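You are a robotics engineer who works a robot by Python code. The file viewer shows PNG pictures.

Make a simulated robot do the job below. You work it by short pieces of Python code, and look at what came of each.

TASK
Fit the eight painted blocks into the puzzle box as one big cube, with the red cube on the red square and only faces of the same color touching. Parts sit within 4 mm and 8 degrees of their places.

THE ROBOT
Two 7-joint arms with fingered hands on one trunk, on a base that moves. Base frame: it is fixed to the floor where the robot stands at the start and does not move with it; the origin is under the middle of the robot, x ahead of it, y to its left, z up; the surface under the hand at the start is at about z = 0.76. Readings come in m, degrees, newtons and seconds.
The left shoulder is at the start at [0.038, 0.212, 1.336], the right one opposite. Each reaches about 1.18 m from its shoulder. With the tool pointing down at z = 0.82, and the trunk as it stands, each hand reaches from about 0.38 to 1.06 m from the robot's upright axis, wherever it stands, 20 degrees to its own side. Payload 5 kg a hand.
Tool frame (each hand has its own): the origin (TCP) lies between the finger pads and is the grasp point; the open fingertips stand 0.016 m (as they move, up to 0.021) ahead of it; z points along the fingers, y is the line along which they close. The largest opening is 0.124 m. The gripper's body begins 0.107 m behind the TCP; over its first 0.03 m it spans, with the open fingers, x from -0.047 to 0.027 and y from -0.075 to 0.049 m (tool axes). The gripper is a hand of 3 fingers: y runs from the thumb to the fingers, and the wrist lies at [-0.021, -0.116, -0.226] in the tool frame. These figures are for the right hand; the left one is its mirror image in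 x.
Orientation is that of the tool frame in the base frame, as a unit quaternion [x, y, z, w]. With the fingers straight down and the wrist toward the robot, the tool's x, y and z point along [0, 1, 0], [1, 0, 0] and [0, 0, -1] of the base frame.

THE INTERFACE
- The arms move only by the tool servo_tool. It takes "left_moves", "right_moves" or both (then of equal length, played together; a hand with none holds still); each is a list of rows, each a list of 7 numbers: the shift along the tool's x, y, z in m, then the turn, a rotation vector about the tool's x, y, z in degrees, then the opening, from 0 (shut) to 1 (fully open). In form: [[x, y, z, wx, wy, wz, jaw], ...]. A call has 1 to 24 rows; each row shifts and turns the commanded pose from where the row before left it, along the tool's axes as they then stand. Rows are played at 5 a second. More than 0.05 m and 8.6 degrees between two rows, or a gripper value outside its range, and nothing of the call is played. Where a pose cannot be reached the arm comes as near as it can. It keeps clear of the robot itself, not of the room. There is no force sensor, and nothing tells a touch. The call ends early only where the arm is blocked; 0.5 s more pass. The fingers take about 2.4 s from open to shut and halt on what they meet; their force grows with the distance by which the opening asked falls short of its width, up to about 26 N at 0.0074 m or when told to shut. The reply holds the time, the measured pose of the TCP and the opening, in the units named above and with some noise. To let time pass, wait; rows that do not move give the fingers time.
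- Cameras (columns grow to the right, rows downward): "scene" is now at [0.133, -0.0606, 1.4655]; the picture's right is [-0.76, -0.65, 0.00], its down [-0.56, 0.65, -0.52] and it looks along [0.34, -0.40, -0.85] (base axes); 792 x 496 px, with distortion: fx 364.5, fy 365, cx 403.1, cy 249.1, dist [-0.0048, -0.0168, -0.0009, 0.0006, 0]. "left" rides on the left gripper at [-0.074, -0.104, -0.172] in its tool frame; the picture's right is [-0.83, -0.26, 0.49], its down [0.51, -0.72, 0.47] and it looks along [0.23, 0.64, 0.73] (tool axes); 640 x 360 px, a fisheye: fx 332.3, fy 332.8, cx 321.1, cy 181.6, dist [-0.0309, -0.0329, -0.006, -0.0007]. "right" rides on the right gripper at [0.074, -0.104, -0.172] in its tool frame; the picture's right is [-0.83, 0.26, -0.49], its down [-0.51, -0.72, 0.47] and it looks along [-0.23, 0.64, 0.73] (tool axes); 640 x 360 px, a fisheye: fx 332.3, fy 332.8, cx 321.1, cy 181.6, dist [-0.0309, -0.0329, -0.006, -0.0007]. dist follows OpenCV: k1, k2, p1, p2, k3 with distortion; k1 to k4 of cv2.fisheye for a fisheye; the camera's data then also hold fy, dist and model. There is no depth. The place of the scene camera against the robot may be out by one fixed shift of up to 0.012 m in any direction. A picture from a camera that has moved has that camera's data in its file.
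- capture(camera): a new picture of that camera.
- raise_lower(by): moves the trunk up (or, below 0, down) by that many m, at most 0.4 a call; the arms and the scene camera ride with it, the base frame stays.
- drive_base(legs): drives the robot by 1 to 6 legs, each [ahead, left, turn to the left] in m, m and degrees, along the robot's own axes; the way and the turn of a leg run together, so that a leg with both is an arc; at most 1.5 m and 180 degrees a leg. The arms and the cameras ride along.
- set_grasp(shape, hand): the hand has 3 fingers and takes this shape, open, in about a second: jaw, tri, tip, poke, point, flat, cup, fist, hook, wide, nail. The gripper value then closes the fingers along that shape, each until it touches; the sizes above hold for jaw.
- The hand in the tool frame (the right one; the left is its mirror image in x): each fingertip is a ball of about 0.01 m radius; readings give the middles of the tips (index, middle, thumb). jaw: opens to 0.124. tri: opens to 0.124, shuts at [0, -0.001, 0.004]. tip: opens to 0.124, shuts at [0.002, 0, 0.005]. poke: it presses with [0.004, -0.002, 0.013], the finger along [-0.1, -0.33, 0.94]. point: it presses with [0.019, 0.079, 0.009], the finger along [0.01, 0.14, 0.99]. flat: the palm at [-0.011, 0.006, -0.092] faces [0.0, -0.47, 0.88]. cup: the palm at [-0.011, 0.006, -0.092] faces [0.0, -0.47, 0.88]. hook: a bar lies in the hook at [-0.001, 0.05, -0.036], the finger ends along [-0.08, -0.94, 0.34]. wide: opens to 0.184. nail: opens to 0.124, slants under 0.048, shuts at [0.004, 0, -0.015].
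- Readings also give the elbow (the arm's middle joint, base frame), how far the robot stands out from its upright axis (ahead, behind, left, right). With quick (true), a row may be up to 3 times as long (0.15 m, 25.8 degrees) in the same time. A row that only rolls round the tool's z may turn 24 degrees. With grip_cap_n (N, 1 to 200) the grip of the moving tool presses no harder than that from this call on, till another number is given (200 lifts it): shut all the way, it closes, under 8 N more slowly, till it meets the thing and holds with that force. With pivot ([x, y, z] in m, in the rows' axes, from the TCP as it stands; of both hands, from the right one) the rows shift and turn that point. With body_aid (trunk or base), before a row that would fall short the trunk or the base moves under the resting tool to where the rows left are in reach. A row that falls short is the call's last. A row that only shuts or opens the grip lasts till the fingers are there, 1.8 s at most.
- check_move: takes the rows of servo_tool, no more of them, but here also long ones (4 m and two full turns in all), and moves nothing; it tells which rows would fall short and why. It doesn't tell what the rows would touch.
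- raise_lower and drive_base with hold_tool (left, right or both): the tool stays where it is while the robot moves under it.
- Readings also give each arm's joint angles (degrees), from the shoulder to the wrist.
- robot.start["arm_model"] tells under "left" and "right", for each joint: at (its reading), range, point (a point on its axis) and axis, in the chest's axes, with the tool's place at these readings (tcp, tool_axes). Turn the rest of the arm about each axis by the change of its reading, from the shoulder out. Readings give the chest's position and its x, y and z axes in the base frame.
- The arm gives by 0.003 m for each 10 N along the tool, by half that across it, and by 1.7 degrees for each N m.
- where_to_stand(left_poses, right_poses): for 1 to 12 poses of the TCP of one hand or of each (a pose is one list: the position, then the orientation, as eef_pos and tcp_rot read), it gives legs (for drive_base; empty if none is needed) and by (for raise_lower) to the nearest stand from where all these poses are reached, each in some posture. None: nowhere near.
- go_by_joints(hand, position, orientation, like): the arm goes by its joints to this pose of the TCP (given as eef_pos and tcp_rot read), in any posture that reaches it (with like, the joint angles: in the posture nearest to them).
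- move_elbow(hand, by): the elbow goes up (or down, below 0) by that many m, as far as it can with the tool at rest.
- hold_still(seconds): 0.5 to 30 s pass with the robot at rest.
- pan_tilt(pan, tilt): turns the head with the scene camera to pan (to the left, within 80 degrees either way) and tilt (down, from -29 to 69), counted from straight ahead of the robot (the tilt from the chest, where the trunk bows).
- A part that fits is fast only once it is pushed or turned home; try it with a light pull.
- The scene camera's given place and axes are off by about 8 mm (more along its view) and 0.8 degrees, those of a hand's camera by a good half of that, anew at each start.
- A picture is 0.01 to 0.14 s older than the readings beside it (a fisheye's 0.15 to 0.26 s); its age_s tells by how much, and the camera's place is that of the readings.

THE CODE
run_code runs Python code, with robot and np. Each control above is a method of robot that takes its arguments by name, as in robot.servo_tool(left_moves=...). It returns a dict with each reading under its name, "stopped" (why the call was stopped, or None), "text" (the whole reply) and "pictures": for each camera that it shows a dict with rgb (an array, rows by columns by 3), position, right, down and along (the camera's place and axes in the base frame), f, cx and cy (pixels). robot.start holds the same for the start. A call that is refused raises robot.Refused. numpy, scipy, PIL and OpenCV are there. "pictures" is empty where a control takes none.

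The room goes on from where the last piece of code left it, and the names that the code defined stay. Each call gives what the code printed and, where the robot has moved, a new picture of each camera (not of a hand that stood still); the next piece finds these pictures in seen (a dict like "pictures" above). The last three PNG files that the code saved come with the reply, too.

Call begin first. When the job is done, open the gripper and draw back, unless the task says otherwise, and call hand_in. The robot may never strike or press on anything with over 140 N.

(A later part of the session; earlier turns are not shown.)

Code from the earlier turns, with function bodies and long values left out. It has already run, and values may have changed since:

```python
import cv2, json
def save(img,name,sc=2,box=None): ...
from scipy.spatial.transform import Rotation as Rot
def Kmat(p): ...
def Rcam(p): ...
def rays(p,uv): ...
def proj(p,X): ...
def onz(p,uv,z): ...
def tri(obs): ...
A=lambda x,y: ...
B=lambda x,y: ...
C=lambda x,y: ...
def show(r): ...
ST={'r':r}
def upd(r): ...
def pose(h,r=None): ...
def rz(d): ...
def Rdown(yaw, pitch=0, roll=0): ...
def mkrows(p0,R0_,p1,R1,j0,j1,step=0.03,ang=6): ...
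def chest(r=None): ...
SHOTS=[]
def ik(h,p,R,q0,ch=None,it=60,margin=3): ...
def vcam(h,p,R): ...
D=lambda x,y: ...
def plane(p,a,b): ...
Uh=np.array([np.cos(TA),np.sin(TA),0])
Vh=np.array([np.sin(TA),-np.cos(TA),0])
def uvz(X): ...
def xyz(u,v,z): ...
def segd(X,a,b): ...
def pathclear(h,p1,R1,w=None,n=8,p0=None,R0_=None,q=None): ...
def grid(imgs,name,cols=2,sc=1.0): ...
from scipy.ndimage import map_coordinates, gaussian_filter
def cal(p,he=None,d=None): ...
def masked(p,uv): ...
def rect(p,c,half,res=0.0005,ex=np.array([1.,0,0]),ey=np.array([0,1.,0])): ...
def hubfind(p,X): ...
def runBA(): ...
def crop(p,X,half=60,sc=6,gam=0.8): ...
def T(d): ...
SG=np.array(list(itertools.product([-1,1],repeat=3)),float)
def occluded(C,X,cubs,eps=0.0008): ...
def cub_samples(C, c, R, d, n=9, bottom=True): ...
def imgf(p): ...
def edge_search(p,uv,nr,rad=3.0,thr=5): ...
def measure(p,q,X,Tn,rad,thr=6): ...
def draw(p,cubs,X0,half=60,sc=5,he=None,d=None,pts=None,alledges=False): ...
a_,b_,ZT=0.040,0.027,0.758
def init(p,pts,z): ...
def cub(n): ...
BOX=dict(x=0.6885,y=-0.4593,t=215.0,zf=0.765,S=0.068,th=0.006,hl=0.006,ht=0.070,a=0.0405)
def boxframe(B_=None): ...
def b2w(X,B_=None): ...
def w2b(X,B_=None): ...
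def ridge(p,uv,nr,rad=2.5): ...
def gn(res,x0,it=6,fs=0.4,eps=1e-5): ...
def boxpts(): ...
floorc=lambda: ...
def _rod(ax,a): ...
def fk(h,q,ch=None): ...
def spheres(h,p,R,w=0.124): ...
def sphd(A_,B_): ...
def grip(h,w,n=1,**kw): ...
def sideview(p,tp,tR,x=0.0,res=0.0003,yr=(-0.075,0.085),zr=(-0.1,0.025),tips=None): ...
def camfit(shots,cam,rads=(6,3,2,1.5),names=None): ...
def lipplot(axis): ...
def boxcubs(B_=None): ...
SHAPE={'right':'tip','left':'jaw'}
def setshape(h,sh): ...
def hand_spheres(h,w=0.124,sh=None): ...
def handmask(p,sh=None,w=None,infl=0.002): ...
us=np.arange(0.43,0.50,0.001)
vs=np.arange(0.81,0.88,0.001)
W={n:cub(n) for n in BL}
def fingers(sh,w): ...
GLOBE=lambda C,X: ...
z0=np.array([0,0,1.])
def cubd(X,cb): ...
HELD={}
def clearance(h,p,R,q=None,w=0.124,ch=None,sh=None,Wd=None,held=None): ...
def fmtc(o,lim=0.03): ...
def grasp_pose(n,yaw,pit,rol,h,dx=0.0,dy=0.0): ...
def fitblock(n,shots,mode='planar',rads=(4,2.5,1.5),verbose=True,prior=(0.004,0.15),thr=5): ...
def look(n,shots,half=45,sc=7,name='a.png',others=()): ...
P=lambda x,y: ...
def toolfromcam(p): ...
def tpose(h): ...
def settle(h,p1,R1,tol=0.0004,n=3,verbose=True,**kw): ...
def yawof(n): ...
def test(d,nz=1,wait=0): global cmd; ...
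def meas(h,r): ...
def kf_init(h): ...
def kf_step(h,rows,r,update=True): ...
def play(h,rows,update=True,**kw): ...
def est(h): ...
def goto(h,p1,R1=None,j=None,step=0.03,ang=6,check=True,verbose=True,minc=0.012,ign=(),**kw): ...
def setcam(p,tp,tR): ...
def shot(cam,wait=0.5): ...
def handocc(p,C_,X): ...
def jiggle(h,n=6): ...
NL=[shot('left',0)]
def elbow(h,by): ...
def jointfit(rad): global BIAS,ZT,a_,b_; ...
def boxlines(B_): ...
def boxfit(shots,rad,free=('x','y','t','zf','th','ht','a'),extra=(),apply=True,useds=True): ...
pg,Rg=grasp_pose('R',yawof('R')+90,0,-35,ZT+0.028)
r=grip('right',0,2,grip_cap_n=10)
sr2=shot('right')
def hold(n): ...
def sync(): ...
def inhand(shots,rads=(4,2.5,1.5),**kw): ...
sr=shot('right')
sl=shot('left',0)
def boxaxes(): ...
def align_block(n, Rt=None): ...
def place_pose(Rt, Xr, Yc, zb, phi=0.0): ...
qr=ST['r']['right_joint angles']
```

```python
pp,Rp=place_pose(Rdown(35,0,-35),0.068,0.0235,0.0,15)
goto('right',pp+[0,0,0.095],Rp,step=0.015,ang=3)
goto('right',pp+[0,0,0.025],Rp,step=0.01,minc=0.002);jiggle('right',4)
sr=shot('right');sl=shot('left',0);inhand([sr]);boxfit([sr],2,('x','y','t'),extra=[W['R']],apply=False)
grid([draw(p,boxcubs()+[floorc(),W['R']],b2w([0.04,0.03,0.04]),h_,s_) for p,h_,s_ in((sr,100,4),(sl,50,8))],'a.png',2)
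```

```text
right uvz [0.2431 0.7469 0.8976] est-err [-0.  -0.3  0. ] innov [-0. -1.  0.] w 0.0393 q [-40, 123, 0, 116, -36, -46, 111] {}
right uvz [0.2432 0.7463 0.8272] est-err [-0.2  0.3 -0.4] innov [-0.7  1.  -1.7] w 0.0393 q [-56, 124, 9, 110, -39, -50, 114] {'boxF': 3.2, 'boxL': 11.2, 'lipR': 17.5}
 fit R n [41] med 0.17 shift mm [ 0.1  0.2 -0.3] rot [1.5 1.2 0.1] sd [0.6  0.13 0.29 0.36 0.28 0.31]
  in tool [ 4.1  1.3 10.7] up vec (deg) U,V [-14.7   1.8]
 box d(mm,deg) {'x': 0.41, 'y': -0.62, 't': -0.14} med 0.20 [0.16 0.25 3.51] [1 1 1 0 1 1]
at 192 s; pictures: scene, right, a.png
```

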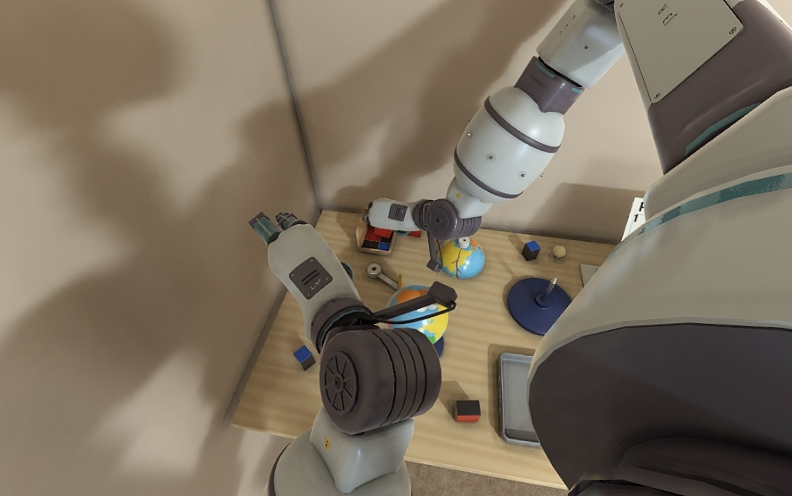

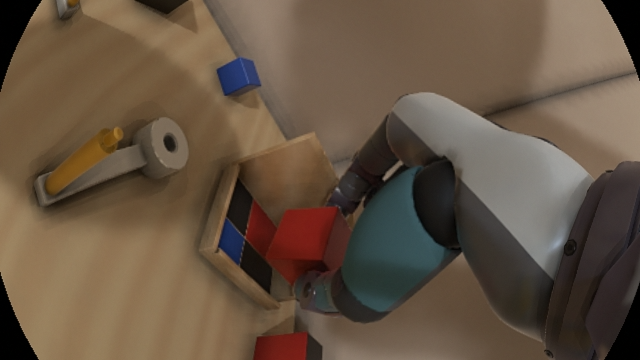

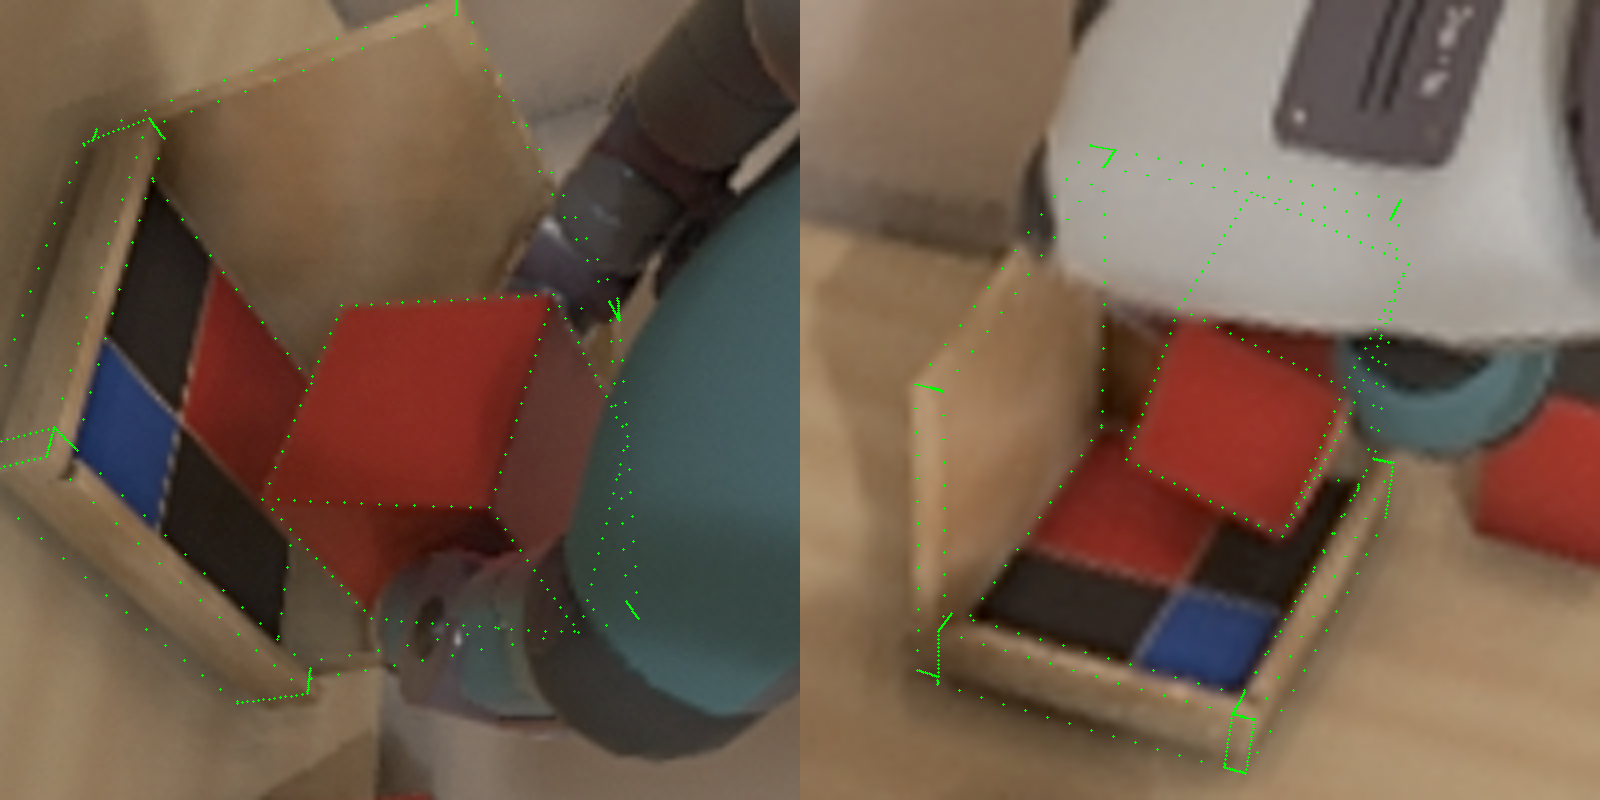

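```python
def boxview(shots,name='a.png',ctr=(0.035,0.035,0.035),ov=True):
    ins=[v for k,v in W.items() if np.linalg.norm(w2b(v[0])[:2]-0.035)<0.07];ims=[]
    for p in shots:
        dist=np.linalg.norm(p['position']-b2w(ctr));half=int(np.clip(0.075*335/dist,35,130));s_=max(1,int(round(400/half)))
        im=draw(p,boxcubs()+[floorc()]+ins if ov else [],b2w(ctr),half,s_);ims.append(cv2.resize(im,(760,760),interpolation=cv2.INTER_AREA))
    grid(ims,name,min(2,len(ims)))
def where(n):
    c,Rb,d=W[n];V=w2b(c+(SG*d/2)@Rb.T)*1e3;A_=Rot.from_matrix(Rb@align_block(n).T).as_rotvec(degrees=True)
    print('  %s centre'%n,np.round(w2b(c)*1e3,1),'X',np.round([V[:,0].min(),V[:,0].max()],1),'Y',np.round([V[:,1].min(),V[:,1].max()],1),'Z',np.round([V[:,2].min(),V[:,2].max()],1),'yaw %.1f tilt %.1f'%(A_[2],np.hypot(*A_[:2])))
pp,Rp=place_pose(Rdown(35,0,-35),0.068,0.0235,0.0,15)
goto('right',pp+[0,0,0.006],Rp,step=0.005,minc=0.001)
goto('right',pp,Rp,step=0.002,minc=0.001);sr=shot('right');inhand([sr]);where('R')
r=grip('right',0.047,3);HELD.pop('right');print(r['right_width'])
sr2=shot('right');fitblock('R',[sr2],'full');where('R')
boxview([sr,sr2])
```

```text
right uvz [0.2429 0.7463 0.8088] est-err [-0.1 -0.   0.1] innov [-0.8 -0.2  0.5] w 0.0393 q [-59, 125, 10, 109, -39, -53, 113] {'boxF': 3.0, 'lipR': 5.5, 'boxL': 8.5, 'table': 13.8}
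right uvz [0.2429 0.7464 0.8029] est-err [-0.1 -0.   0.1] innov [-0.9 -0.3  0.9] w 0.0393 q [-60, 125, 11, 108, -40, -53, 114] {'boxF': 2.9, 'lipR': 5.5, 'boxL': 7.7, 'table': 7.8}
 fit R n [29] med 0.13 shift mm [-4.6  0.6  2. ] rot [ 0.3 -0.2 -1.8] sd [1.09 0.18 0.39 0.33 0.31 0.5 ]
  in tool [ 4.9 -1.5  6.5] up vec (deg) U,V [-15.1  -0.4]
  R centre [57.  26.7 27.4] X [31.1 82.9] Y [ 5.4 48. ] Z [ 2.  52.7] yaw -1.8 tilt 15.3
0.0448
 fit R n [32] med 0.10 shift mm [ 0.2  0.9 -1.2] rot [-1.9  4.3  0.1] sd [0.99 0.16 0.34 0.31 0.27 0.44]
  R centre [56.3 27.3 26.2] X [31.6 80.9] Y [ 5.8 48.7] Z [ 1.8 50.5] yaw -1.8 tilt 10.7
at 197 s; pictures: scene, right, a.png
```

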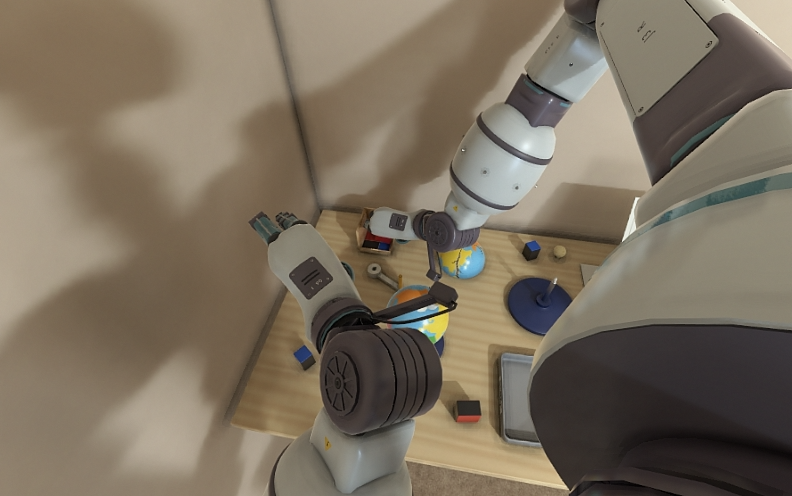

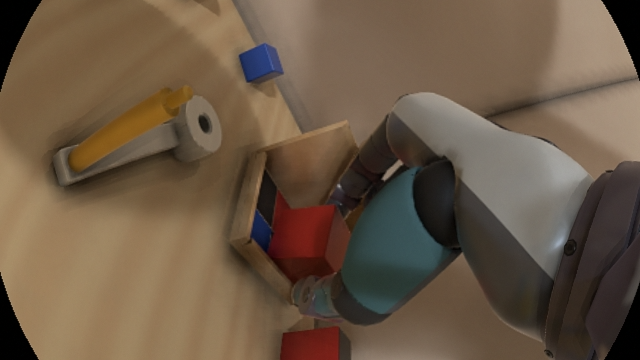

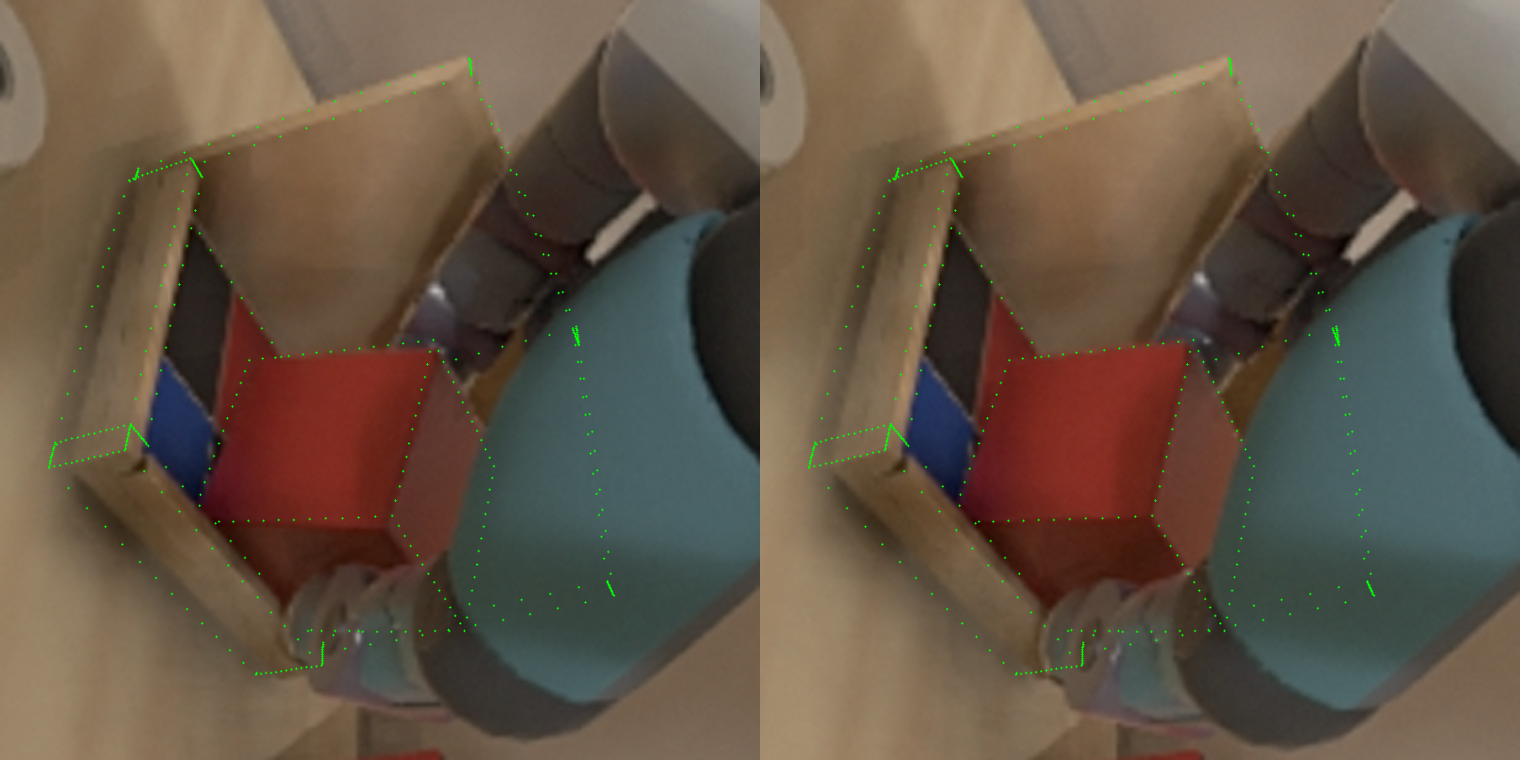

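```python
def setblock(n,Xc,Yc,zb,yaw=0.0):
    Rb=rz(yaw)@align_block(n);d=W[n][2];W[n]=(b2w([Xc,Yc,zb+np.abs(Rb[2])@d/2]),Rb,d)
goto('right',pp+[0,0,0.030],Rp,step=0.002,minc=0.001,ign=('R',))
setblock('R',0.0475,0.0235,0)
goto('right',pp+[0,0,0.085],Rp,step=0.01,minc=0.001,ign=('R',))
VIEW=(xyz(0.235,0.745,0.885),Rdown(10,5,-12))
goto('right',*VIEW);jiggle('right',2)
sr=shot('right');sl=shot('left',0);fitblock('R',[sr,sl],'planarz');where('R');boxfit([sr],2,('x','y','t'),extra=[W['R']],apply=False);boxview([sr,sl])
```

```text
right uvz [0.2428 0.7465 0.8327] est-err [-0.2 -0.2 -0.1] innov [-1.1 -1.4 -0.7] w 0.0472 q [-55, 124, 8, 111, -39, -52, 112] {'R': 4.9, 'boxL': 12.2, 'boxF': 15.5}
right uvz [0.2428 0.7464 0.8877] est-err [-0.2 -0.1 -0.1] innov [-1.4 -0.7 -0.6] w 0.0473 q [-43, 122, 2, 116, -36, -49, 110] {}
  ! off track [-0.1 -1.2  2.5] [ 0.27 -0.03 -0.26]
right uvz [0.235 0.745 0.885] est-err [-0. -0. -0.] innov [-0.1 -1.2  2.5] w 0.0475 q [-37, 138, -2, 110, 9, -20, 113] {}
 fit R n [45, 78] med 0.19 shift mm [-3.8  0.4  0.9] rot [ 0.   0.  -0.2] sd [0.27 0.15 0.39 0.36]
  R centre [50.4 26.  21.4] X [29.7 71. ] Y [ 5.4 46.7] Z [ 0.9 42. ] yaw -0.2 tilt 0.0
 box d(mm,deg) {'x': -0.42, 'y': 0.22, 't': 0.14} med 0.12 [0.12 0.19 2.97] [1 0 1 1 1 1]
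at 206 s; pictures: scene, right, a.png
```

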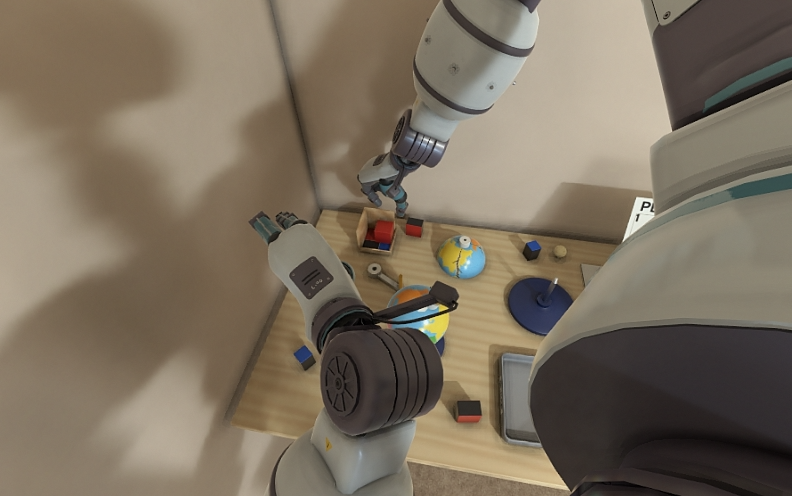

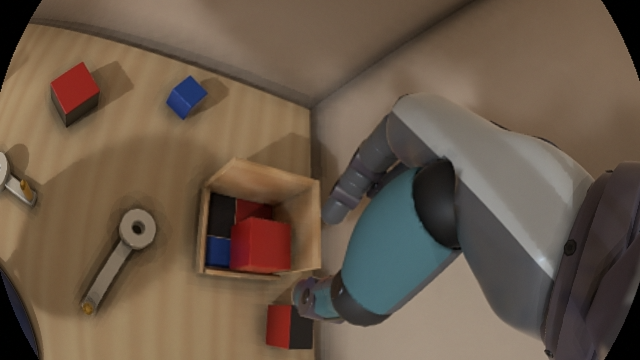

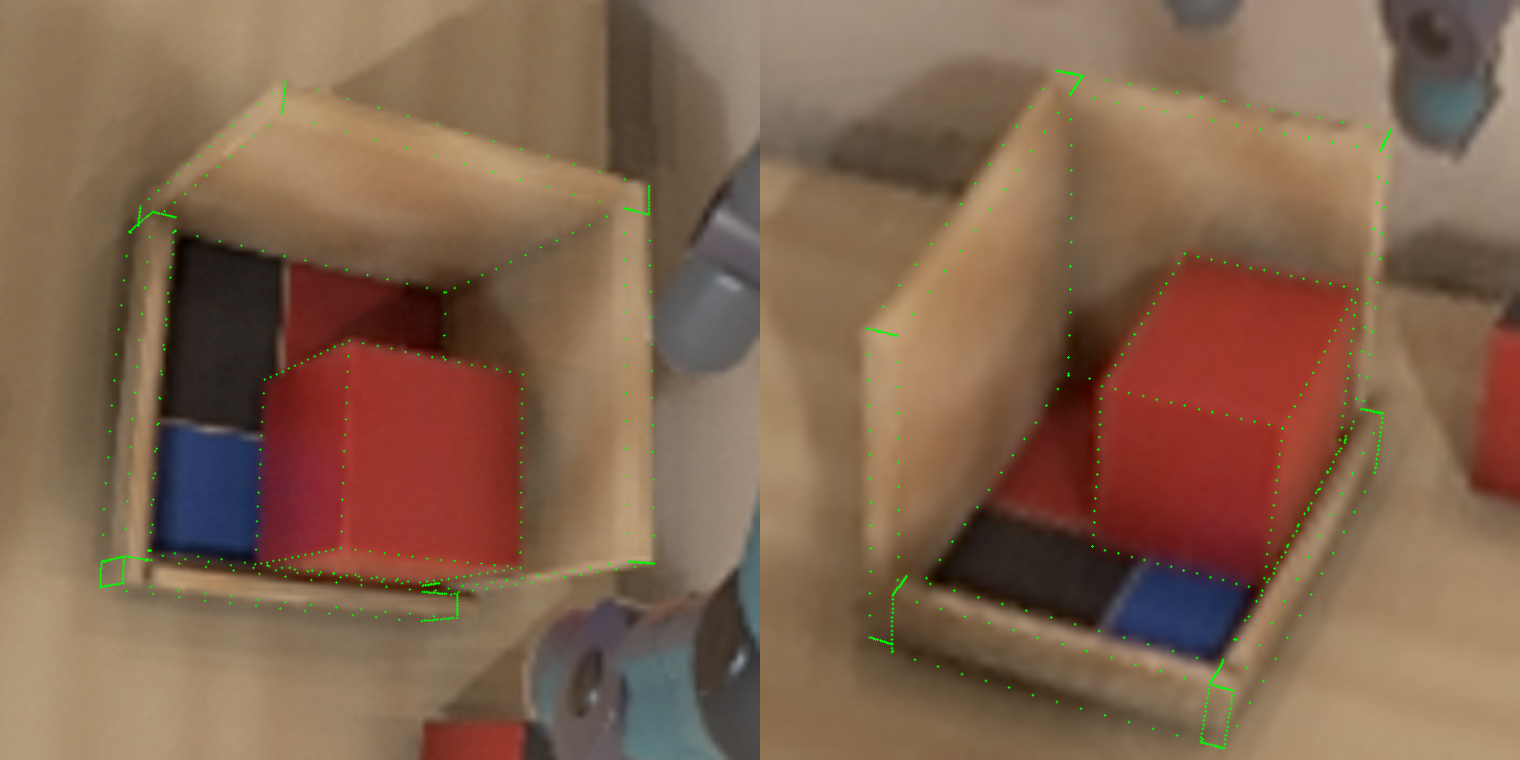

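```python
BOX['zf']=0.7676;setblock('R',0.050,0.0257,0)
TIP=np.array([0.0182,0.074,0.0035])
def tip_pose(Xb,R): return b2w(Xb)-R@TIP
qr=ST['r']['right_joint angles']
def evalpush(n,R,X0,X1):
    out=[]
    for Xb in(X0,X1):
        p=tip_pose(Xb,R);q,e=ik('right',p,R,qr);o=clearance('right',p,R,q,0,sh='point');o.pop(n);out.append(fmtc(o,0.02))
    return np.round(q).tolist(),round(e,4),out
for yaw,pit,rol in((35,0,-15),(35,10,-15),(15,10,-15),(0,5,-10),(-10,0,0)):
    R=Rdown(yaw,pit,rol);print(yaw,pit,rol,'Y',evalpush('R',R,[0.05,0.06,0.02],[0.05,0.051,0.02]));print('      X',evalpush('R',R,[0.086,0.021,0.022],[0.052,0.021,0.022]))
    L,lab=fingers('point',0);X=(L[:,:3]-TIP)@R.T;m=X[:,2]-L[:,3]<0.025
    ex,ey=boxaxes();print('      lead -Y',[(l,round(float(v)*1e3,1)) for l,v in zip(np.array(lab)[m],(-X@ey+L[:,3])[m])][:9:2],'lead -X',np.round((-X@ex+L[:,3])[m][:9:2]*1e3,1))
```

```text
35 0 -15 Y ([-49.0, 113.0, 11.0, 105.0, -25.0, -12.0, 100.0], np.float64(0.0002), [{'lipN': 8.8, 'lipR': 17.2, 'table': 18.8}, {'lipN': 16.3, 'lipR': 17.2, 'table': 18.8}])
      X ([-50.0, 112.0, 14.0, 101.0, -26.0, -8.0, 100.0], np.float64(0.0), [{'lipR': 6.3, 'boxF': 15.9, 'Pa': 17.8}, {'boxF': 11.7, 'lipR': 16.4}])
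      lead -Y [(np.str_('i0j'), 9.3), (np.str_('i0'), 7.6), (np.str_('i1j'), 5.9), (np.str_('i1'), 3.7), (np.str_('t0'), -4.0)] lead -X [  9.3   7.4   5.5   1.5 -32. ]
35 10 -15 Y ([-45.0, 128.0, 1.0, 106.0, -12.0, -12.0, 100.0], np.float64(0.0), [{'lipN': 8.8, 'lipR': 17.2, 'table': 18.8}, {'lipN': 16.3, 'lipR': 17.2, 'table': 18.8}])
      X ([-45.0, 127.0, 2.0, 102.0, -13.0, -8.0, 100.0], np.float64(0.0001), [{'lipR': 6.3, 'boxF': 15.9, 'Pa': 17.8}, {'boxF': 8.8, 'lipR': 16.4}])
      lead -Y [(np.str_('i0j'), 9.3), (np.str_('i0'), 7.6), (np.str_('i1j'), 5.9), (np.str_('i1'), 3.7)] lead -X [9.3 9.  8.7 7. ]
15 10 -15 Y ([-45.0, 135.0, -1.0, 111.0, 3.0, -25.0, 110.0], np.float64(0.0002), [{'lipN': 8.8, 'lipR': 17.2, 'table': 18.8}, {'lipN': 16.3, 'lipR': 17.2, 'table': 18.8}])
      X ([-45.0, 134.0, -1.0, 108.0, 3.0, -22.0, 109.0], np.float64(0.0001), [{'lipR': 6.3, 'boxF': 15.9, 'Pa': 17.8}, {'boxF': 11.7, 'lipR': 16.4}])
      lead -Y [(np.str_('i0j'), 9.3), (np.str_('i0'), 7.6), (np.str_('i1j'), 5.8), (np.str_('i1'), 3.1)] lead -X [ 9.3  9.7 10.   9.3]
0 5 -10 Y ([-47.0, 130.0, 4.0, 114.0, 8.0, -34.0, 117.0], np.float64(0.0), [{'lipN': 8.8, 'lipR': 17.2, 'table': 18.8}, {'lipN': 16.3, 'lipR': 17.2, 'table': 18.8}])
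      X ([-47.0, 129.0, 3.0, 110.0, 8.0, -30.0, 117.0], np.float64(0.0), [{'lipR': 6.3, 'boxF': 15.9, 'Pa': 17.8}, {'boxF': 11.7, 'lipR': 16.4}])
      lead -Y [(np.str_('i0j'), 9.3), (np.str_('i0'), 7.9), (np.str_('i1j'), 6.5), (np.str_('i1'), 3.8)] lead -X [9.3 9.  8.7 7.3]
-10 0 0 Y ([-52.0, 119.0, 12.0, 115.0, 3.0, -37.0, 124.0], np.float64(0.0), [{'lipN': 8.8, 'lipR': 17.2, 'table': 18.8}, {'lipN': 16.3, 'lipR': 17.2, 'table': 18.8}])
      X ([-50.0, 118.0, 11.0, 111.0, 4.0, -33.0, 123.0], np.float64(0.0002), [{'lipR': 6.3, 'boxF': 15.9, 'Pa': 17.5}, {'boxF': 11.7, 'lipR': 16.4}])
      lead -Y [(np.str_('i0j'), 9.3), (np.str_('i0'), 8.4), (np.str_('i1j'), 7.5), (np.str_('i1'), 5.4)] lead -X [9.3 7.6 5.8 2.5]
at 206 s; pictures: none, as the robot has not moved
```

```python
REFF={'X':0.0093,'Y':0.0093}
RP_=Rdown(0,-3,-10)
def extent(n):
    c,Rb,d=W[n];V=w2b(c+(SG*d/2)@Rb.T);return V.min(0),V.max(0)
def push(n,ax,goal_lo,lat,zb,R=None,gap=0.004,up=0.085,minc=0.003,ign=()):
    # push block n along -X or -Y until its low face is at goal_lo; finger at lateral coordinate lat, height zb
    R=RP_ if R is None else R;k='XY'.index(ax);lo,hi=extent(n);dim=np.abs(boxframe()[1][:,k]@align_block(n))@W[n][2]
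    X0=np.zeros(3);X0[k]=hi[k]+REFF[ax]+gap;X0[1-k]=lat;X0[2]=zb;X1=X0.copy();X1[k]=goal_lo+dim+REFF[ax]
    Xu=X0.copy();Xu[2]=max(up,zb+0.03)
    goto('right',tip_pose(Xu,R),R,step=0.015,ang=4,minc=0.004,verbose=False)
    goto('right',tip_pose(X0,R),R,step=0.008,minc=min(minc,gap-0.002),verbose=False,ign=ign);jiggle('right',2)
    goto('right',tip_pose(X1,R),R,step=0.0015,minc=minc,ign=(n,*ign))
    c,Rb,d=W[n];W[n]=(c+boxframe()[1][:,k]*(goal_lo+dim/2-w2b(c)[k]),Rb,d)
    s_=shot('right');X2=X1.copy();X2[k]+=0.005
    goto('right',tip_pose(X2,R),R,step=0.0025,minc=minc,ign=(n,*ign),verbose=False);X2[2]=Xu[2]
    goto('right',tip_pose(X2,R),R,step=0.012,minc=0.001,ign=(n,*ign),verbose=False)
    return s_
setshape('right','point')
s1_=push('R','Y',0.0015,0.050,0.02)
sr=shot('right');sl=shot('left',0);fitblock('R',[sr,sl]);where('R');boxview([s1_,sr,sl])
```

```text
right uvz [0.1798 0.6926 0.7902] est-err [-0.1  0.  -0.1] innov [-0.9  0.3 -0.6] w 0.0001 q [-52, 122, 9, 115, -4, -42, 120] {'R': -3.5, 'lipN': 15.3, 'lipR': 17.1, 'table': 18.7}
 fit R n [39, 27] med 0.14 shift mm [ 0.6 -1.1  0. ] rot [ 0.   0.  -1.6] sd [0.22 0.13 0.49]
  R centre [50.2 20.8 20.6] X [29.1 71.3] Y [-0.3 42. ] Z [ 0.  41.2] yaw -1.6 tilt 0.0
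at 218 s; pictures: scene, right, a.png
```

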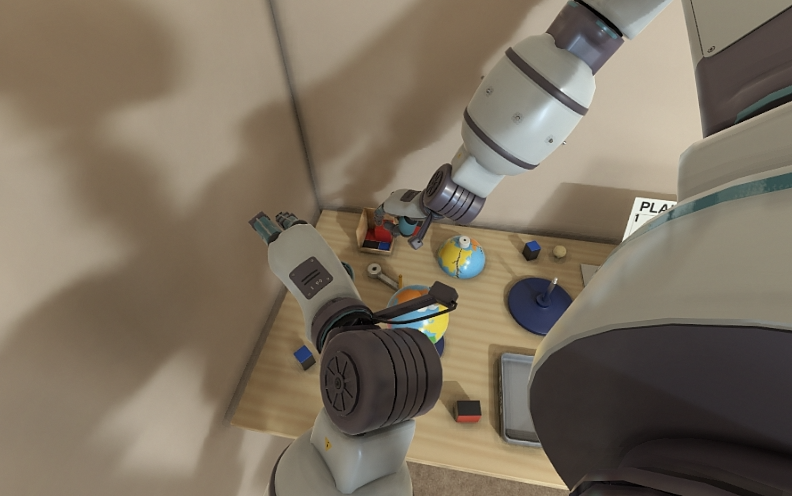

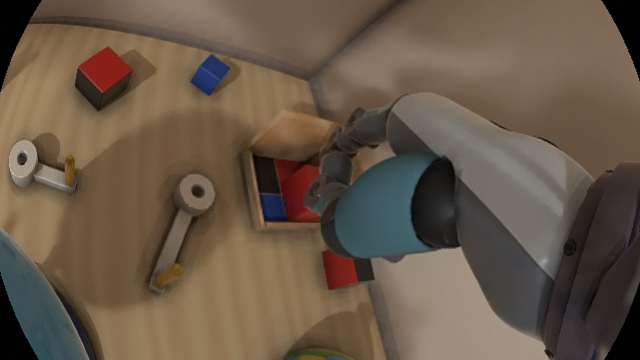

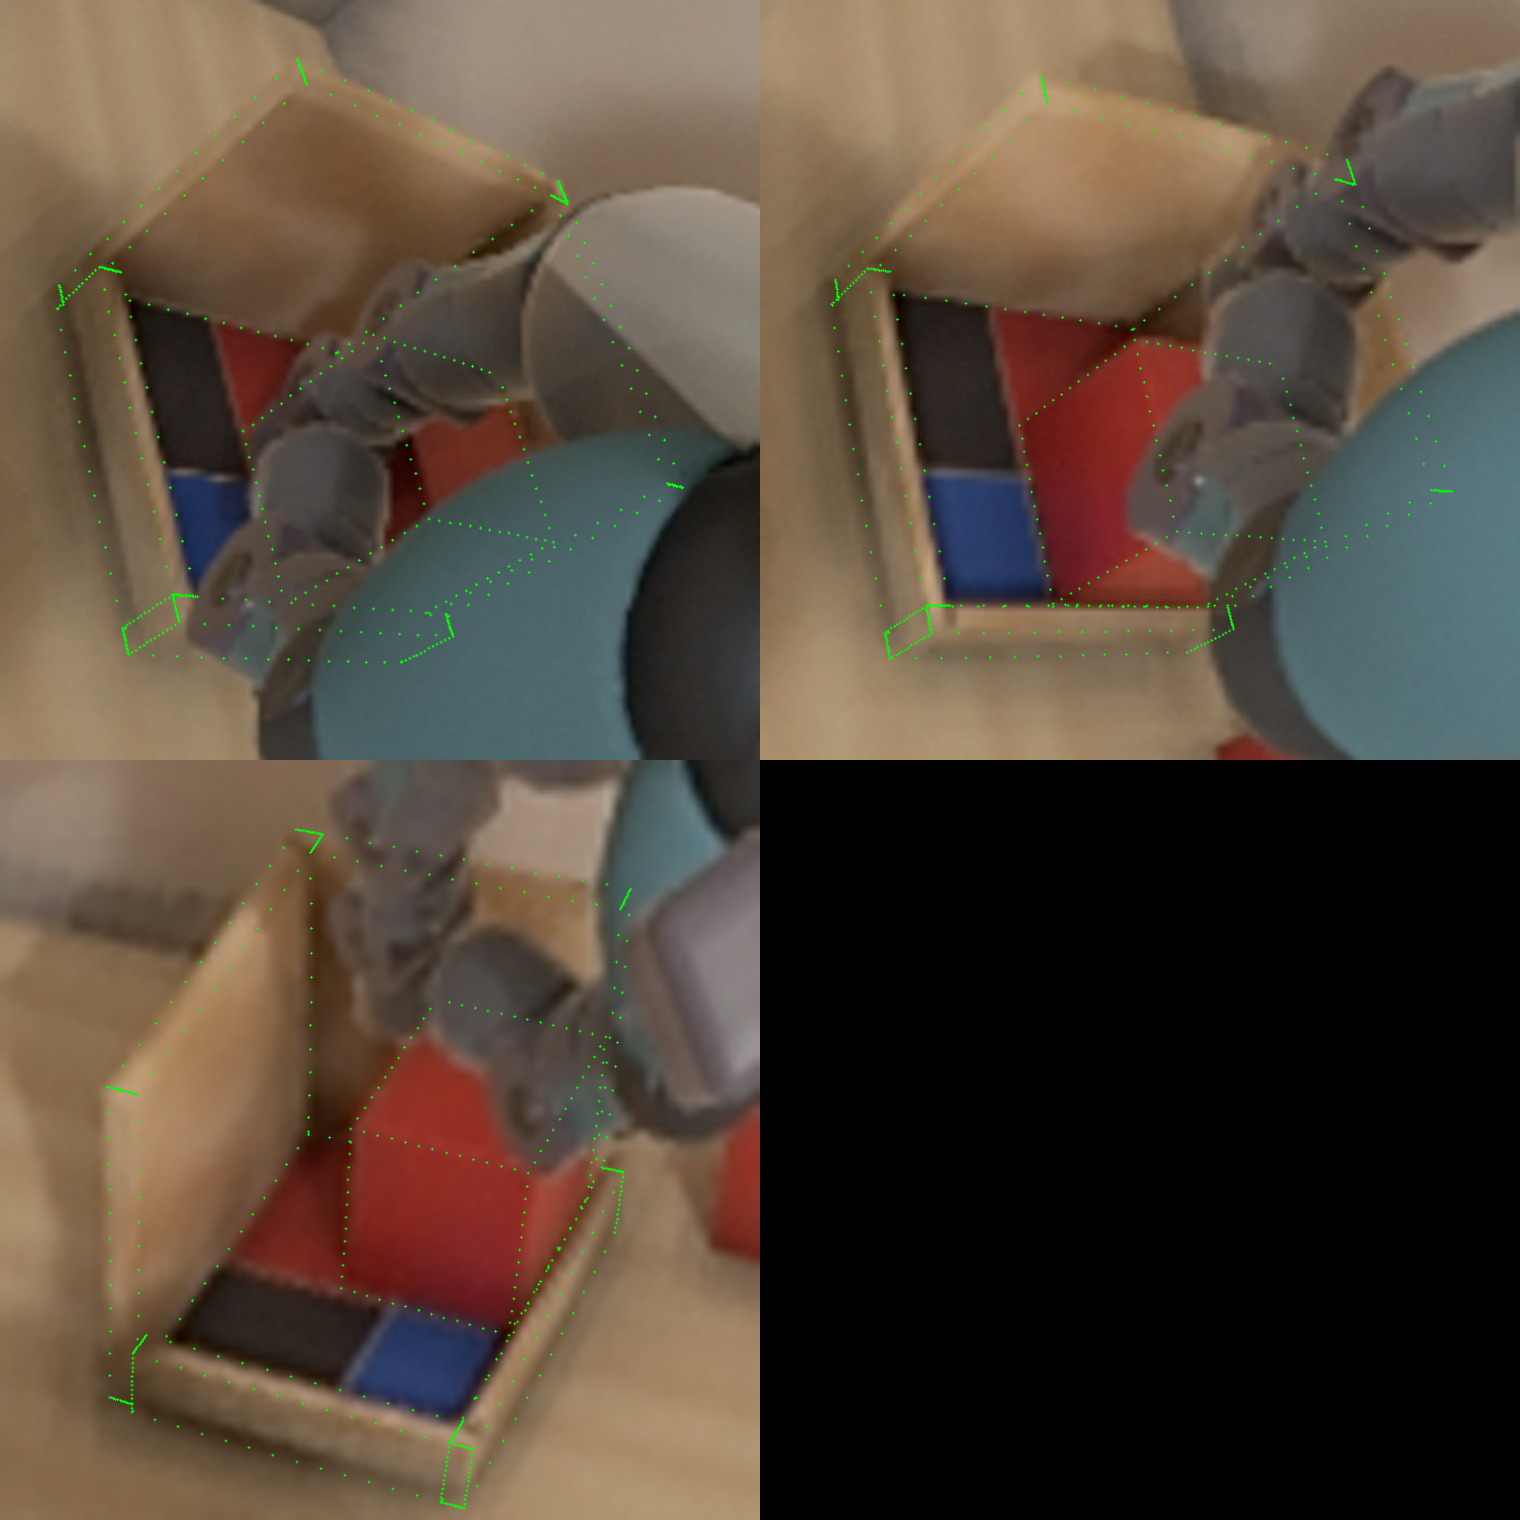

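```python
VIEW=(xyz(0.225,0.755,0.885),Rdown(10,5,-12))
def survey(names,view=None,apply=True,mode='planar',left=True):
    goto('right',*(view or VIEW),step=0.02,ang=4,verbose=False);jiggle('right',4)
    sr=shot('right');sh=[sr]+([shot('left',0)] if left else [])
    ins=[v for k,v in W.items() if np.linalg.norm(w2b(v[0])[:2]-0.035)<0.07]
    for rad in(2.5,1.5): boxfit([sr],rad,('x','y','t'),extra=ins,apply=apply)
    for n in names: fitblock(n,[sr],mode);where(n)
    boxview(sh);return sh
REFF.update(X=0.0115,Y=0.0106)
s1_=push('R','X',0.004,0.0205,0.021)
sh=survey(['R'])
```

```text
right uvz [0.1731 0.7241 0.7913] est-err [-0.2 -0.1  0. ] innov [-1.2 -0.4  0.2] w 0.1192 q [-50, 120, 8, 112, -4, -38, 118] {'R': -23.2, 'boxF': 11.3, 'lipR': 11.9, 'table': 19.8}
 box d(mm,deg) {'x': -0.8, 'y': 0.07, 't': -0.11} med 0.18 [0.12 0.2  2.93] [1 0 1 1 1 1]
 box d(mm,deg) {'x': -0.01, 'y': -0.08, 't': -0.05} med 0.15 [0.12 0.2  2.88] [1 0 1 1 1 1]
 fit R n [76] med 0.32 shift mm [2.7 2.1 0. ] rot [0. 0. 1.] sd [0.1  0.07 0.28]
  R centre [20.6 20.4 20.6] X [-0.1 41.3] Y [-0.3 41.2] Z [ 0.  41.2] yaw -0.4 tilt 0.0
at 234 s; pictures: scene, right, a.png
```

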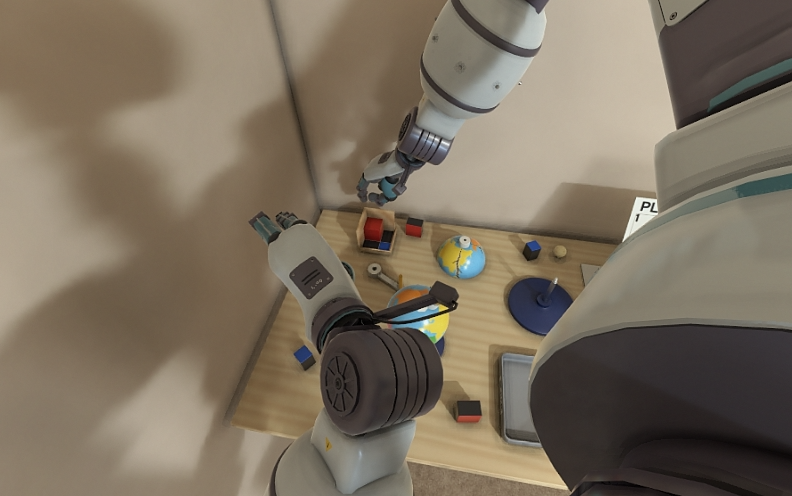

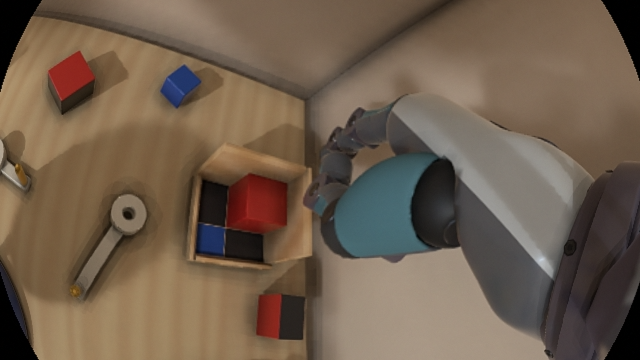

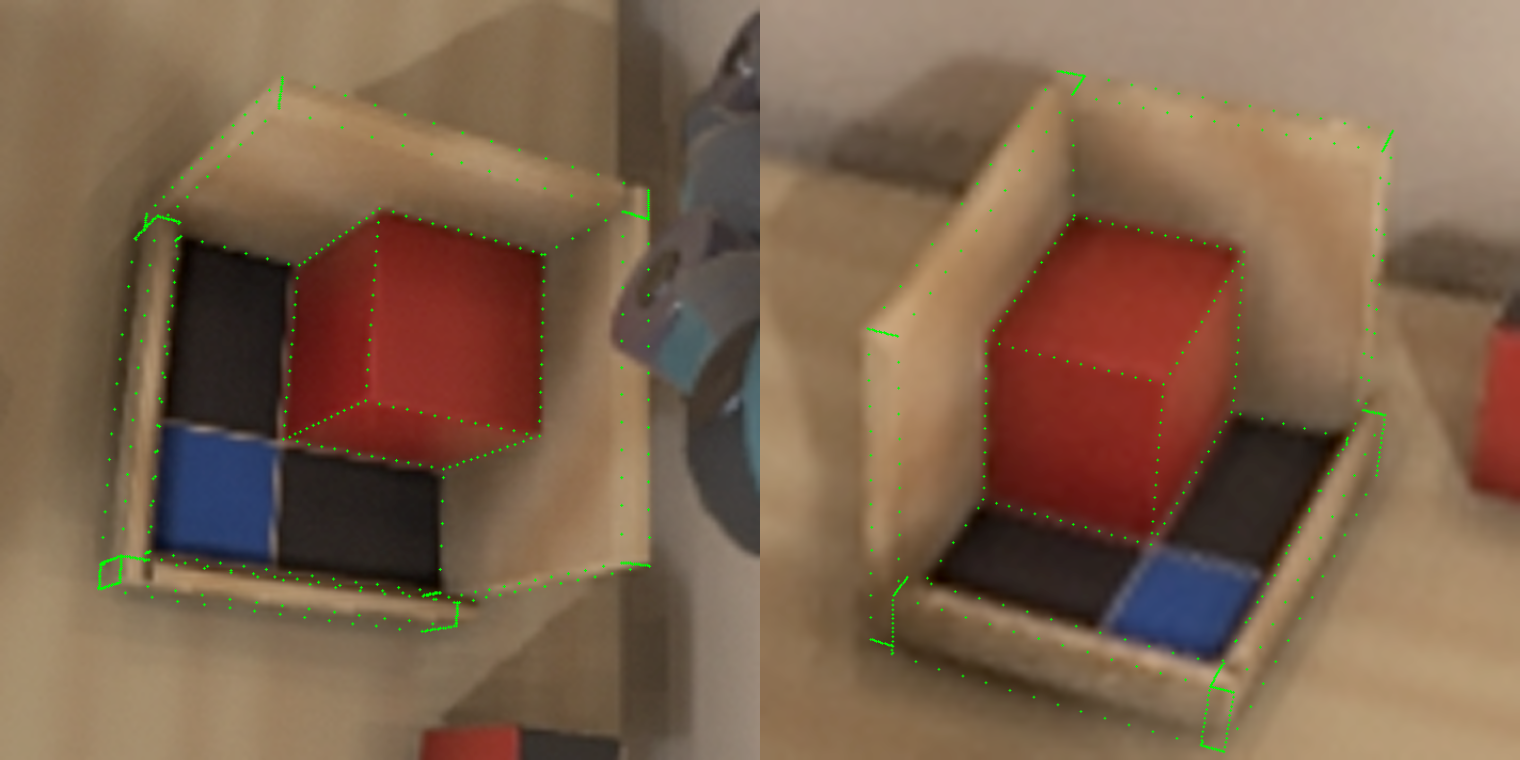

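```python
print(ST['r']['right_fingertips'],ST['r']['right_width'])
LS=[p for p in SHOTS if p['cam']=='left' and p['id']>=NL[0]['id']]
for p in (LS[0],LS[-3],LS[-2],LS[-1]): boxfit([p],2,('x','y','t'),extra=[W['R']] if p is LS[-1] else [],apply=False)
print(s1_['r']['right_fingertips'])
TIP=np.array([0.0185,0.077,0.003]);REFF.update(X=0.0128,Y=0.0093)
keep=W['Pa'];fitblock('Pa',[sh[0]])
qr=ST['r']['right_joint angles']
for yaw,pit,rol,w,dy in((yawof('Pa')+180,0,-25,0.049,-0.001),(yawof('Pa')+180,-8,-25,0.049,-0.001),(yawof('Pa')+180,0,-35,0.049,-0.001),(yawof('Pa')+180,-12,-25,0.049,-0.001),(yawof('Pa')+90,0,0,0.035,-0.001),(yawof('Pa')+90,-10,0,0.035,-0.001)):
  for dx in(0,0.004):
    p,R=grasp_pose('Pa',yaw,pit,rol,ZT+0.03,dx,dy);q,e=ik('right',p,R,qr);print(round(yaw),pit,rol,dx,np.round(q),round(e,4),fmtc(clearance('right',p,R,q,w,sh='tip'),0.025))
```

```text
[[0.0196, 0.0775, -0.0008], [-0.0141, -0.0082, -0.0687], [0.0231, 0.0376, -0.0319]] 0.1192
 box d(mm,deg) {'x': 1.15, 'y': 0.13, 't': 0.1} med 0.18 [0.2  0.28 3.62] [1 1 1 1 1 1]
 box d(mm,deg) {'x': -0.2, 'y': 0.86, 't': 0.04} med 0.27 [0.25 0.33 3.69] [1 1 1 1 1 1]
 box d(mm,deg) {'x': 1.13, 'y': -1.17, 't': 0.09} med 0.16 [0.28 0.36 3.86] [1 1 1 0 1 1]
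 box d(mm,deg) {'x': 0.4, 'y': 0.13, 't': 0.06} med 0.20 [0.23 0.32 3.69] [1 1 1 1 1 1]
[[0.0192, 0.077, -0.0005], [-0.0141, -0.0082, -0.0687], [0.0231, 0.0376, -0.0319]]
 fit Pa n [63] med 0.13 shift mm [-0.6  0.3  0. ] rot [ 0.   0.  -0.8] sd [0.09 0.11 0.45]
30 0 -25 0 [-51. 118.   9. 104. -23. -25. 101.] 0.0 {'boxF': -6.0, 'Pa': 3.5, 'lipR': 13.2, 'table': 20.0, 'R': 24.6}
30 0 -25 0.004 [-51. 118.   9. 105. -23. -26. 101.] 0.0 {'boxF': -4.5, 'Pa': 3.5, 'lipR': 10.9, 'table': 20.0, 'R': 24.3}
30 -8 -25 0 [-56. 109.  17. 104. -36. -26. 106.] 0.0001 {'boxF': -2.3, 'Pa': 3.2, 'table': 16.2, 'lipR': 16.6}
30 -8 -25 0.004 [-56. 109.  17. 105. -36. -26. 105.] 0.0001 {'boxF': -1.4, 'Pa': 3.2, 'lipR': 14.4, 'table': 16.2}
30 0 -35 0 [-53. 124.   5. 107. -23. -40. 100.] 0.0 {'boxF': -4.5, 'Pa': 3.5, 'lipR': 12.5, 'table': 19.9, 'R': 22.7}
30 0 -35 0.004 [-53. 124.   5. 108. -23. -41. 100.] 0.0 {'boxF': -3.4, 'Pa': 3.5, 'lipR': 10.5, 'table': 19.9, 'R': 22.5}
30 -12 -25 0 [-60. 106.  22. 104. -44. -26. 111.] 0.0 {'boxF': 0.1, 'Pa': 2.9, 'table': 13.9, 'lipR': 18.4}
30 -12 -25 0.004 [-60. 106.  22. 104. -44. -27. 111.] 0.0 {'boxF': 0.4, 'Pa': 2.9, 'table': 13.9, 'lipR': 16.4}
-60 0 0 0 [-54. 130.  13. 104.  41. -51. 144.] 0.0001 {'wallB': -3.0, 'Pa': 3.5, 'table': 20.2}
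-60 0 0 0.004 [-54. 130.  14. 104.  42. -50. 144.] 0.0001 {'wallB': -3.3, 'Pa': 3.5, 'table': 20.2}
-60 -10 0 0 [-60. 128.  20. 106.  32. -65. 148.] 0.0 {'Pa': 3.2, 'wallB': 5.9, 'table': 16.0}
-60 -10 0 0.004 [-60. 128.  20. 106.  32. -65. 148.] 0.0 {'Pa': 3.2, 'wallB': 5.6, 'table': 16.0}
at 234 s; pictures: none, as the robot has not moved
```

```python
def simhold(n,p,R):
    c,Rb,d=W[n];return (n,R.T@(c-p),R.T@Rb)
def simplace(n,pg,Rg,Rt,Xr,Yc,zb,phi,w,wo,sh='tip',lim=0.02):
    old=HELD.get('right');HELD['right']=simhold(n,pg,Rg)
    try:
        p,R=place_pose(Rt,Xr,Yc,zb,phi);q,e=ik('right',p,R,qr)
        o=clearance('right',p,R,q,w,sh=sh);o2=clearance('right',p,R,q,wo,held=False,sh=sh);o2.pop(n)
        print('    place',np.round(q),round(e,4),fmtc(o,lim),'| open',fmtc(o2,lim*0.6))
    finally:
        if old: HELD['right']=old
        else: HELD.pop('right')
setblock('R',0.0208,0.0208,0)
for pit,rol,dx in((-10,0,0.008),(-10,-10,0.008),(-12,-10,0.007),(-12,-18,0.007)):
    p,R=grasp_pose('Pa',yawof('Pa')+90,pit,rol,ZT+0.029,dx,-0.0005);q,e=ik('right',p,R,qr);print(pit,rol,dx,np.round(q),round(e,4),fmtc(clearance('right',p,R,q,0.036,sh='tip'),0.025))
    simplace('Pa',p,R,Rdown(35,pit,rol),0.069,0.0485,0.0,0,0.027,0.034)
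```

```text
-10 0 0.008 [-60. 129.  21. 106.  33. -65. 148.] 0.0 {'Pa': 4.2, 'wallB': 4.4, 'table': 14.9}
    place [-63. 111.  30.  97.  48.   8.  34.] 0.0 {'R': 0.7, 'lipN': 4.5, 'lipR': 4.6, 'table': 8.1, 'boxL': 11.5} | open {'R': 7.3, 'lipR': 7.4, 'boxL': 8.2}
-10 -10 0.008 [-59. 138.  16. 102.  46. -64. 143.] 0.0 {'wallB': 3.4, 'Pa': 4.3, 'table': 14.9}
    place [-63. 110.  30. 103. -46. -10. 122.] 0.0 {'R': 0.7, 'lipN': 4.5, 'lipR': 4.6, 'table': 8.1, 'boxL': 10.9} | open {'R': 7.2, 'lipR': 7.4, 'boxL': 7.9}
-12 -10 0.007 [-60. 137.  17. 103.  44. -67. 144.] 0.0 {'Pa': 4.1, 'wallB': 5.3, 'table': 14.0}
    place [-63. 110.  29. 103. -58. -12. 133.] 0.0002 {'R': 0.7, 'lipN': 4.5, 'lipR': 4.6, 'table': 8.1, 'boxL': 12.7} | open {'R': 6.2, 'lipR': 6.5, 'boxL': 9.4}
-12 -18 0.007 [-61. 144.  15.  99.  55. -67. 139.] 0.0 {'Pa': 4.1, 'wallB': 4.3, 'table': 13.9}
    place [-63. 111.  28. 106. -40. -22. 110.] 0.0001 {'R': 0.7, 'lipN': 4.5, 'lipR': 4.6, 'table': 8.1, 'boxL': 11.8} | open {'R': 6.1, 'lipR': 6.5, 'boxL': 8.8}
at 234 s; pictures: none, as the robot has not moved
```

```python
zs=np.linspace(0.785,0.86,10)
GU,GV,GZ=np.meshgrid(us,vs,zs,indexing='ij');X=GU[...,None]*Uh+GV[...,None]*Vh+GZ[...,None]*z0;Am=[];bm=[]
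for p in [p for p in SHOTS if p['cam']!='scene']:
    q=cal(p);Xl=xyz(0.469,0.846,0)+zs[:,None]*z0;uv=proj(q,Xl)
    if masked(p,uv).any() or occluded(q['position'],Xl,boxcubs()+[cub('R2'),cub('R')],-0.01).any() or handocc(p,q['position'],Xl).any(): continue
    d=Xl[0]-q['position'];d[2]=0;d/=np.linalg.norm(d);nn=np.cross(d,z0);ts=np.arange(-0.015,0.015,0.00025)
    uv=proj(q,(Xl[None]+ts[:,None,None]*nn).reshape(-1,3));g=np.log(imgf(p).mean(2)+1);g=gaussian_filter(g,0.8)-gaussian_filter(g,3)
    pr=map_coordinates(g,[uv[:,1],uv[:,0]],order=1).reshape(len(ts),-1).mean(1);t=ts[pr.argmin()]
    if any(abs(a[0]-nn@Uh)<0.01 for a in Am): continue
    Am.append([nn@Uh,nn@Vh]);bm.append(t);print(p['id'],np.round(Am[-1],2),round(t*1e3,1))
x=np.linalg.lstsq(np.array(Am),np.array(bm),rcond=None)[0];print(np.array([0.469,0.846])+x,np.round((np.array(Am)@x-bm)*1e3,1))
```

```text
0 [-0.57  0.82] 0.5
1 [-0.6  0.8] -0.2
5 [-0.52  0.86] -1.0
7 [-0.73  0.68] -0.5
8 [-0.8  0.6] 0.3
9 [-0.76  0.64] 0.8
10 [-0.89  0.46] -0.5
50 [-0.97  0.26] -1.0
53 [-0.92  0.39] -0.2
62 [-0.78  0.63] 0.8
63 [-0.67  0.75] 1.5
64 [-0.68  0.73] -0.5
81 [-0.69  0.72] -0.7
84 [-0.63  0.77] 0.3
[0.4695 0.8465] [-0.4  0.3  1.2  0.5 -0.4 -0.8  0.3  0.6 -0.  -0.8 -1.5  0.5  0.8 -0.2]
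at 234 s; pictures: none, as the robot has not moved
```

```python
WU,WV=0.467,0.844
def approach(n,yaw_off,pit,rol,h,dx=0.0,dy=0.0,w=0.04,sh='tip',via=None,up=0.075,minc=0.004):
    if SHAPE['right']!=sh: setshape('right',sh)
    grip('right',w,2)
    for v in via or []: goto('right',*v,step=0.025,ang=5,verbose=False)
    f=lambda:grasp_pose(n,yawof(n)+yaw_off,pit,rol,h,dx,dy)
    pg,Rg=f();goto('right',pg+[0,0,up],Rg,step=0.02,ang=4,minc=minc)
    goto('right',pg+[0,0,0.035],Rg,step=0.012,minc=minc);jiggle('right',4)
    sr=shot('right');sl=shot('left',0);fitblock(n,[sr]);look(n,[sr,sl]);ST['f']=f;return sr
def pick(n,cap=10,minc=0.004,lift=0.07,ign=()):
    pg,Rg=ST['f']();goto('right',pg,Rg,step=0.005,minc=minc,ign=(n,*ign))
    r=grip('right',0,2,grip_cap_n=cap);print('width',r['right_width'],r['right_fingertips']);hold(n)
    goto('right',pg+[0,0,0.02],Rg,step=0.005,minc=min(minc,0.002),ign=('table',*ign),verbose=False)
    goto('right',pg+[0,0,lift],Rg,step=0.012,minc=min(minc,0.002),ign=ign)
    sr=shot('right');sl=shot('left',0);inhand([sr]);look(n,[sr,sl],55,6);return sr
goto('right',xyz(0.18,0.72,0.91),Rdown(0,0,-10),verbose=False)
approach('Pa',90,-12,-15,ZT+0.029,0.005,-0.0005,0.037);
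```

```text
right uvz [0.1824 0.7838 0.8677] est-err [0.3 0.2 0.4] innov [0.8 0.7 1.4] w 0.0379 q [-52, 134, 18, 107, 50, -74, 134] {'wallB': 8.0}
right uvz [0.1821 0.7839 0.8273] est-err [ 0.  -0.1 -0. ] innov [ 0.1 -0.4 -0.2] w 0.0379 q [-58, 136, 20, 104, 49, -72, 136] {'wallB': 7.9, 'Pa': 13.4}
 fit Pa n [59] med 0.16 shift mm [ 0.  -1.3  0. ] rot [0.  0.  0.6] sd [0.08 0.13 0.27]
at 246 s; pictures: scene, right, a.png
```

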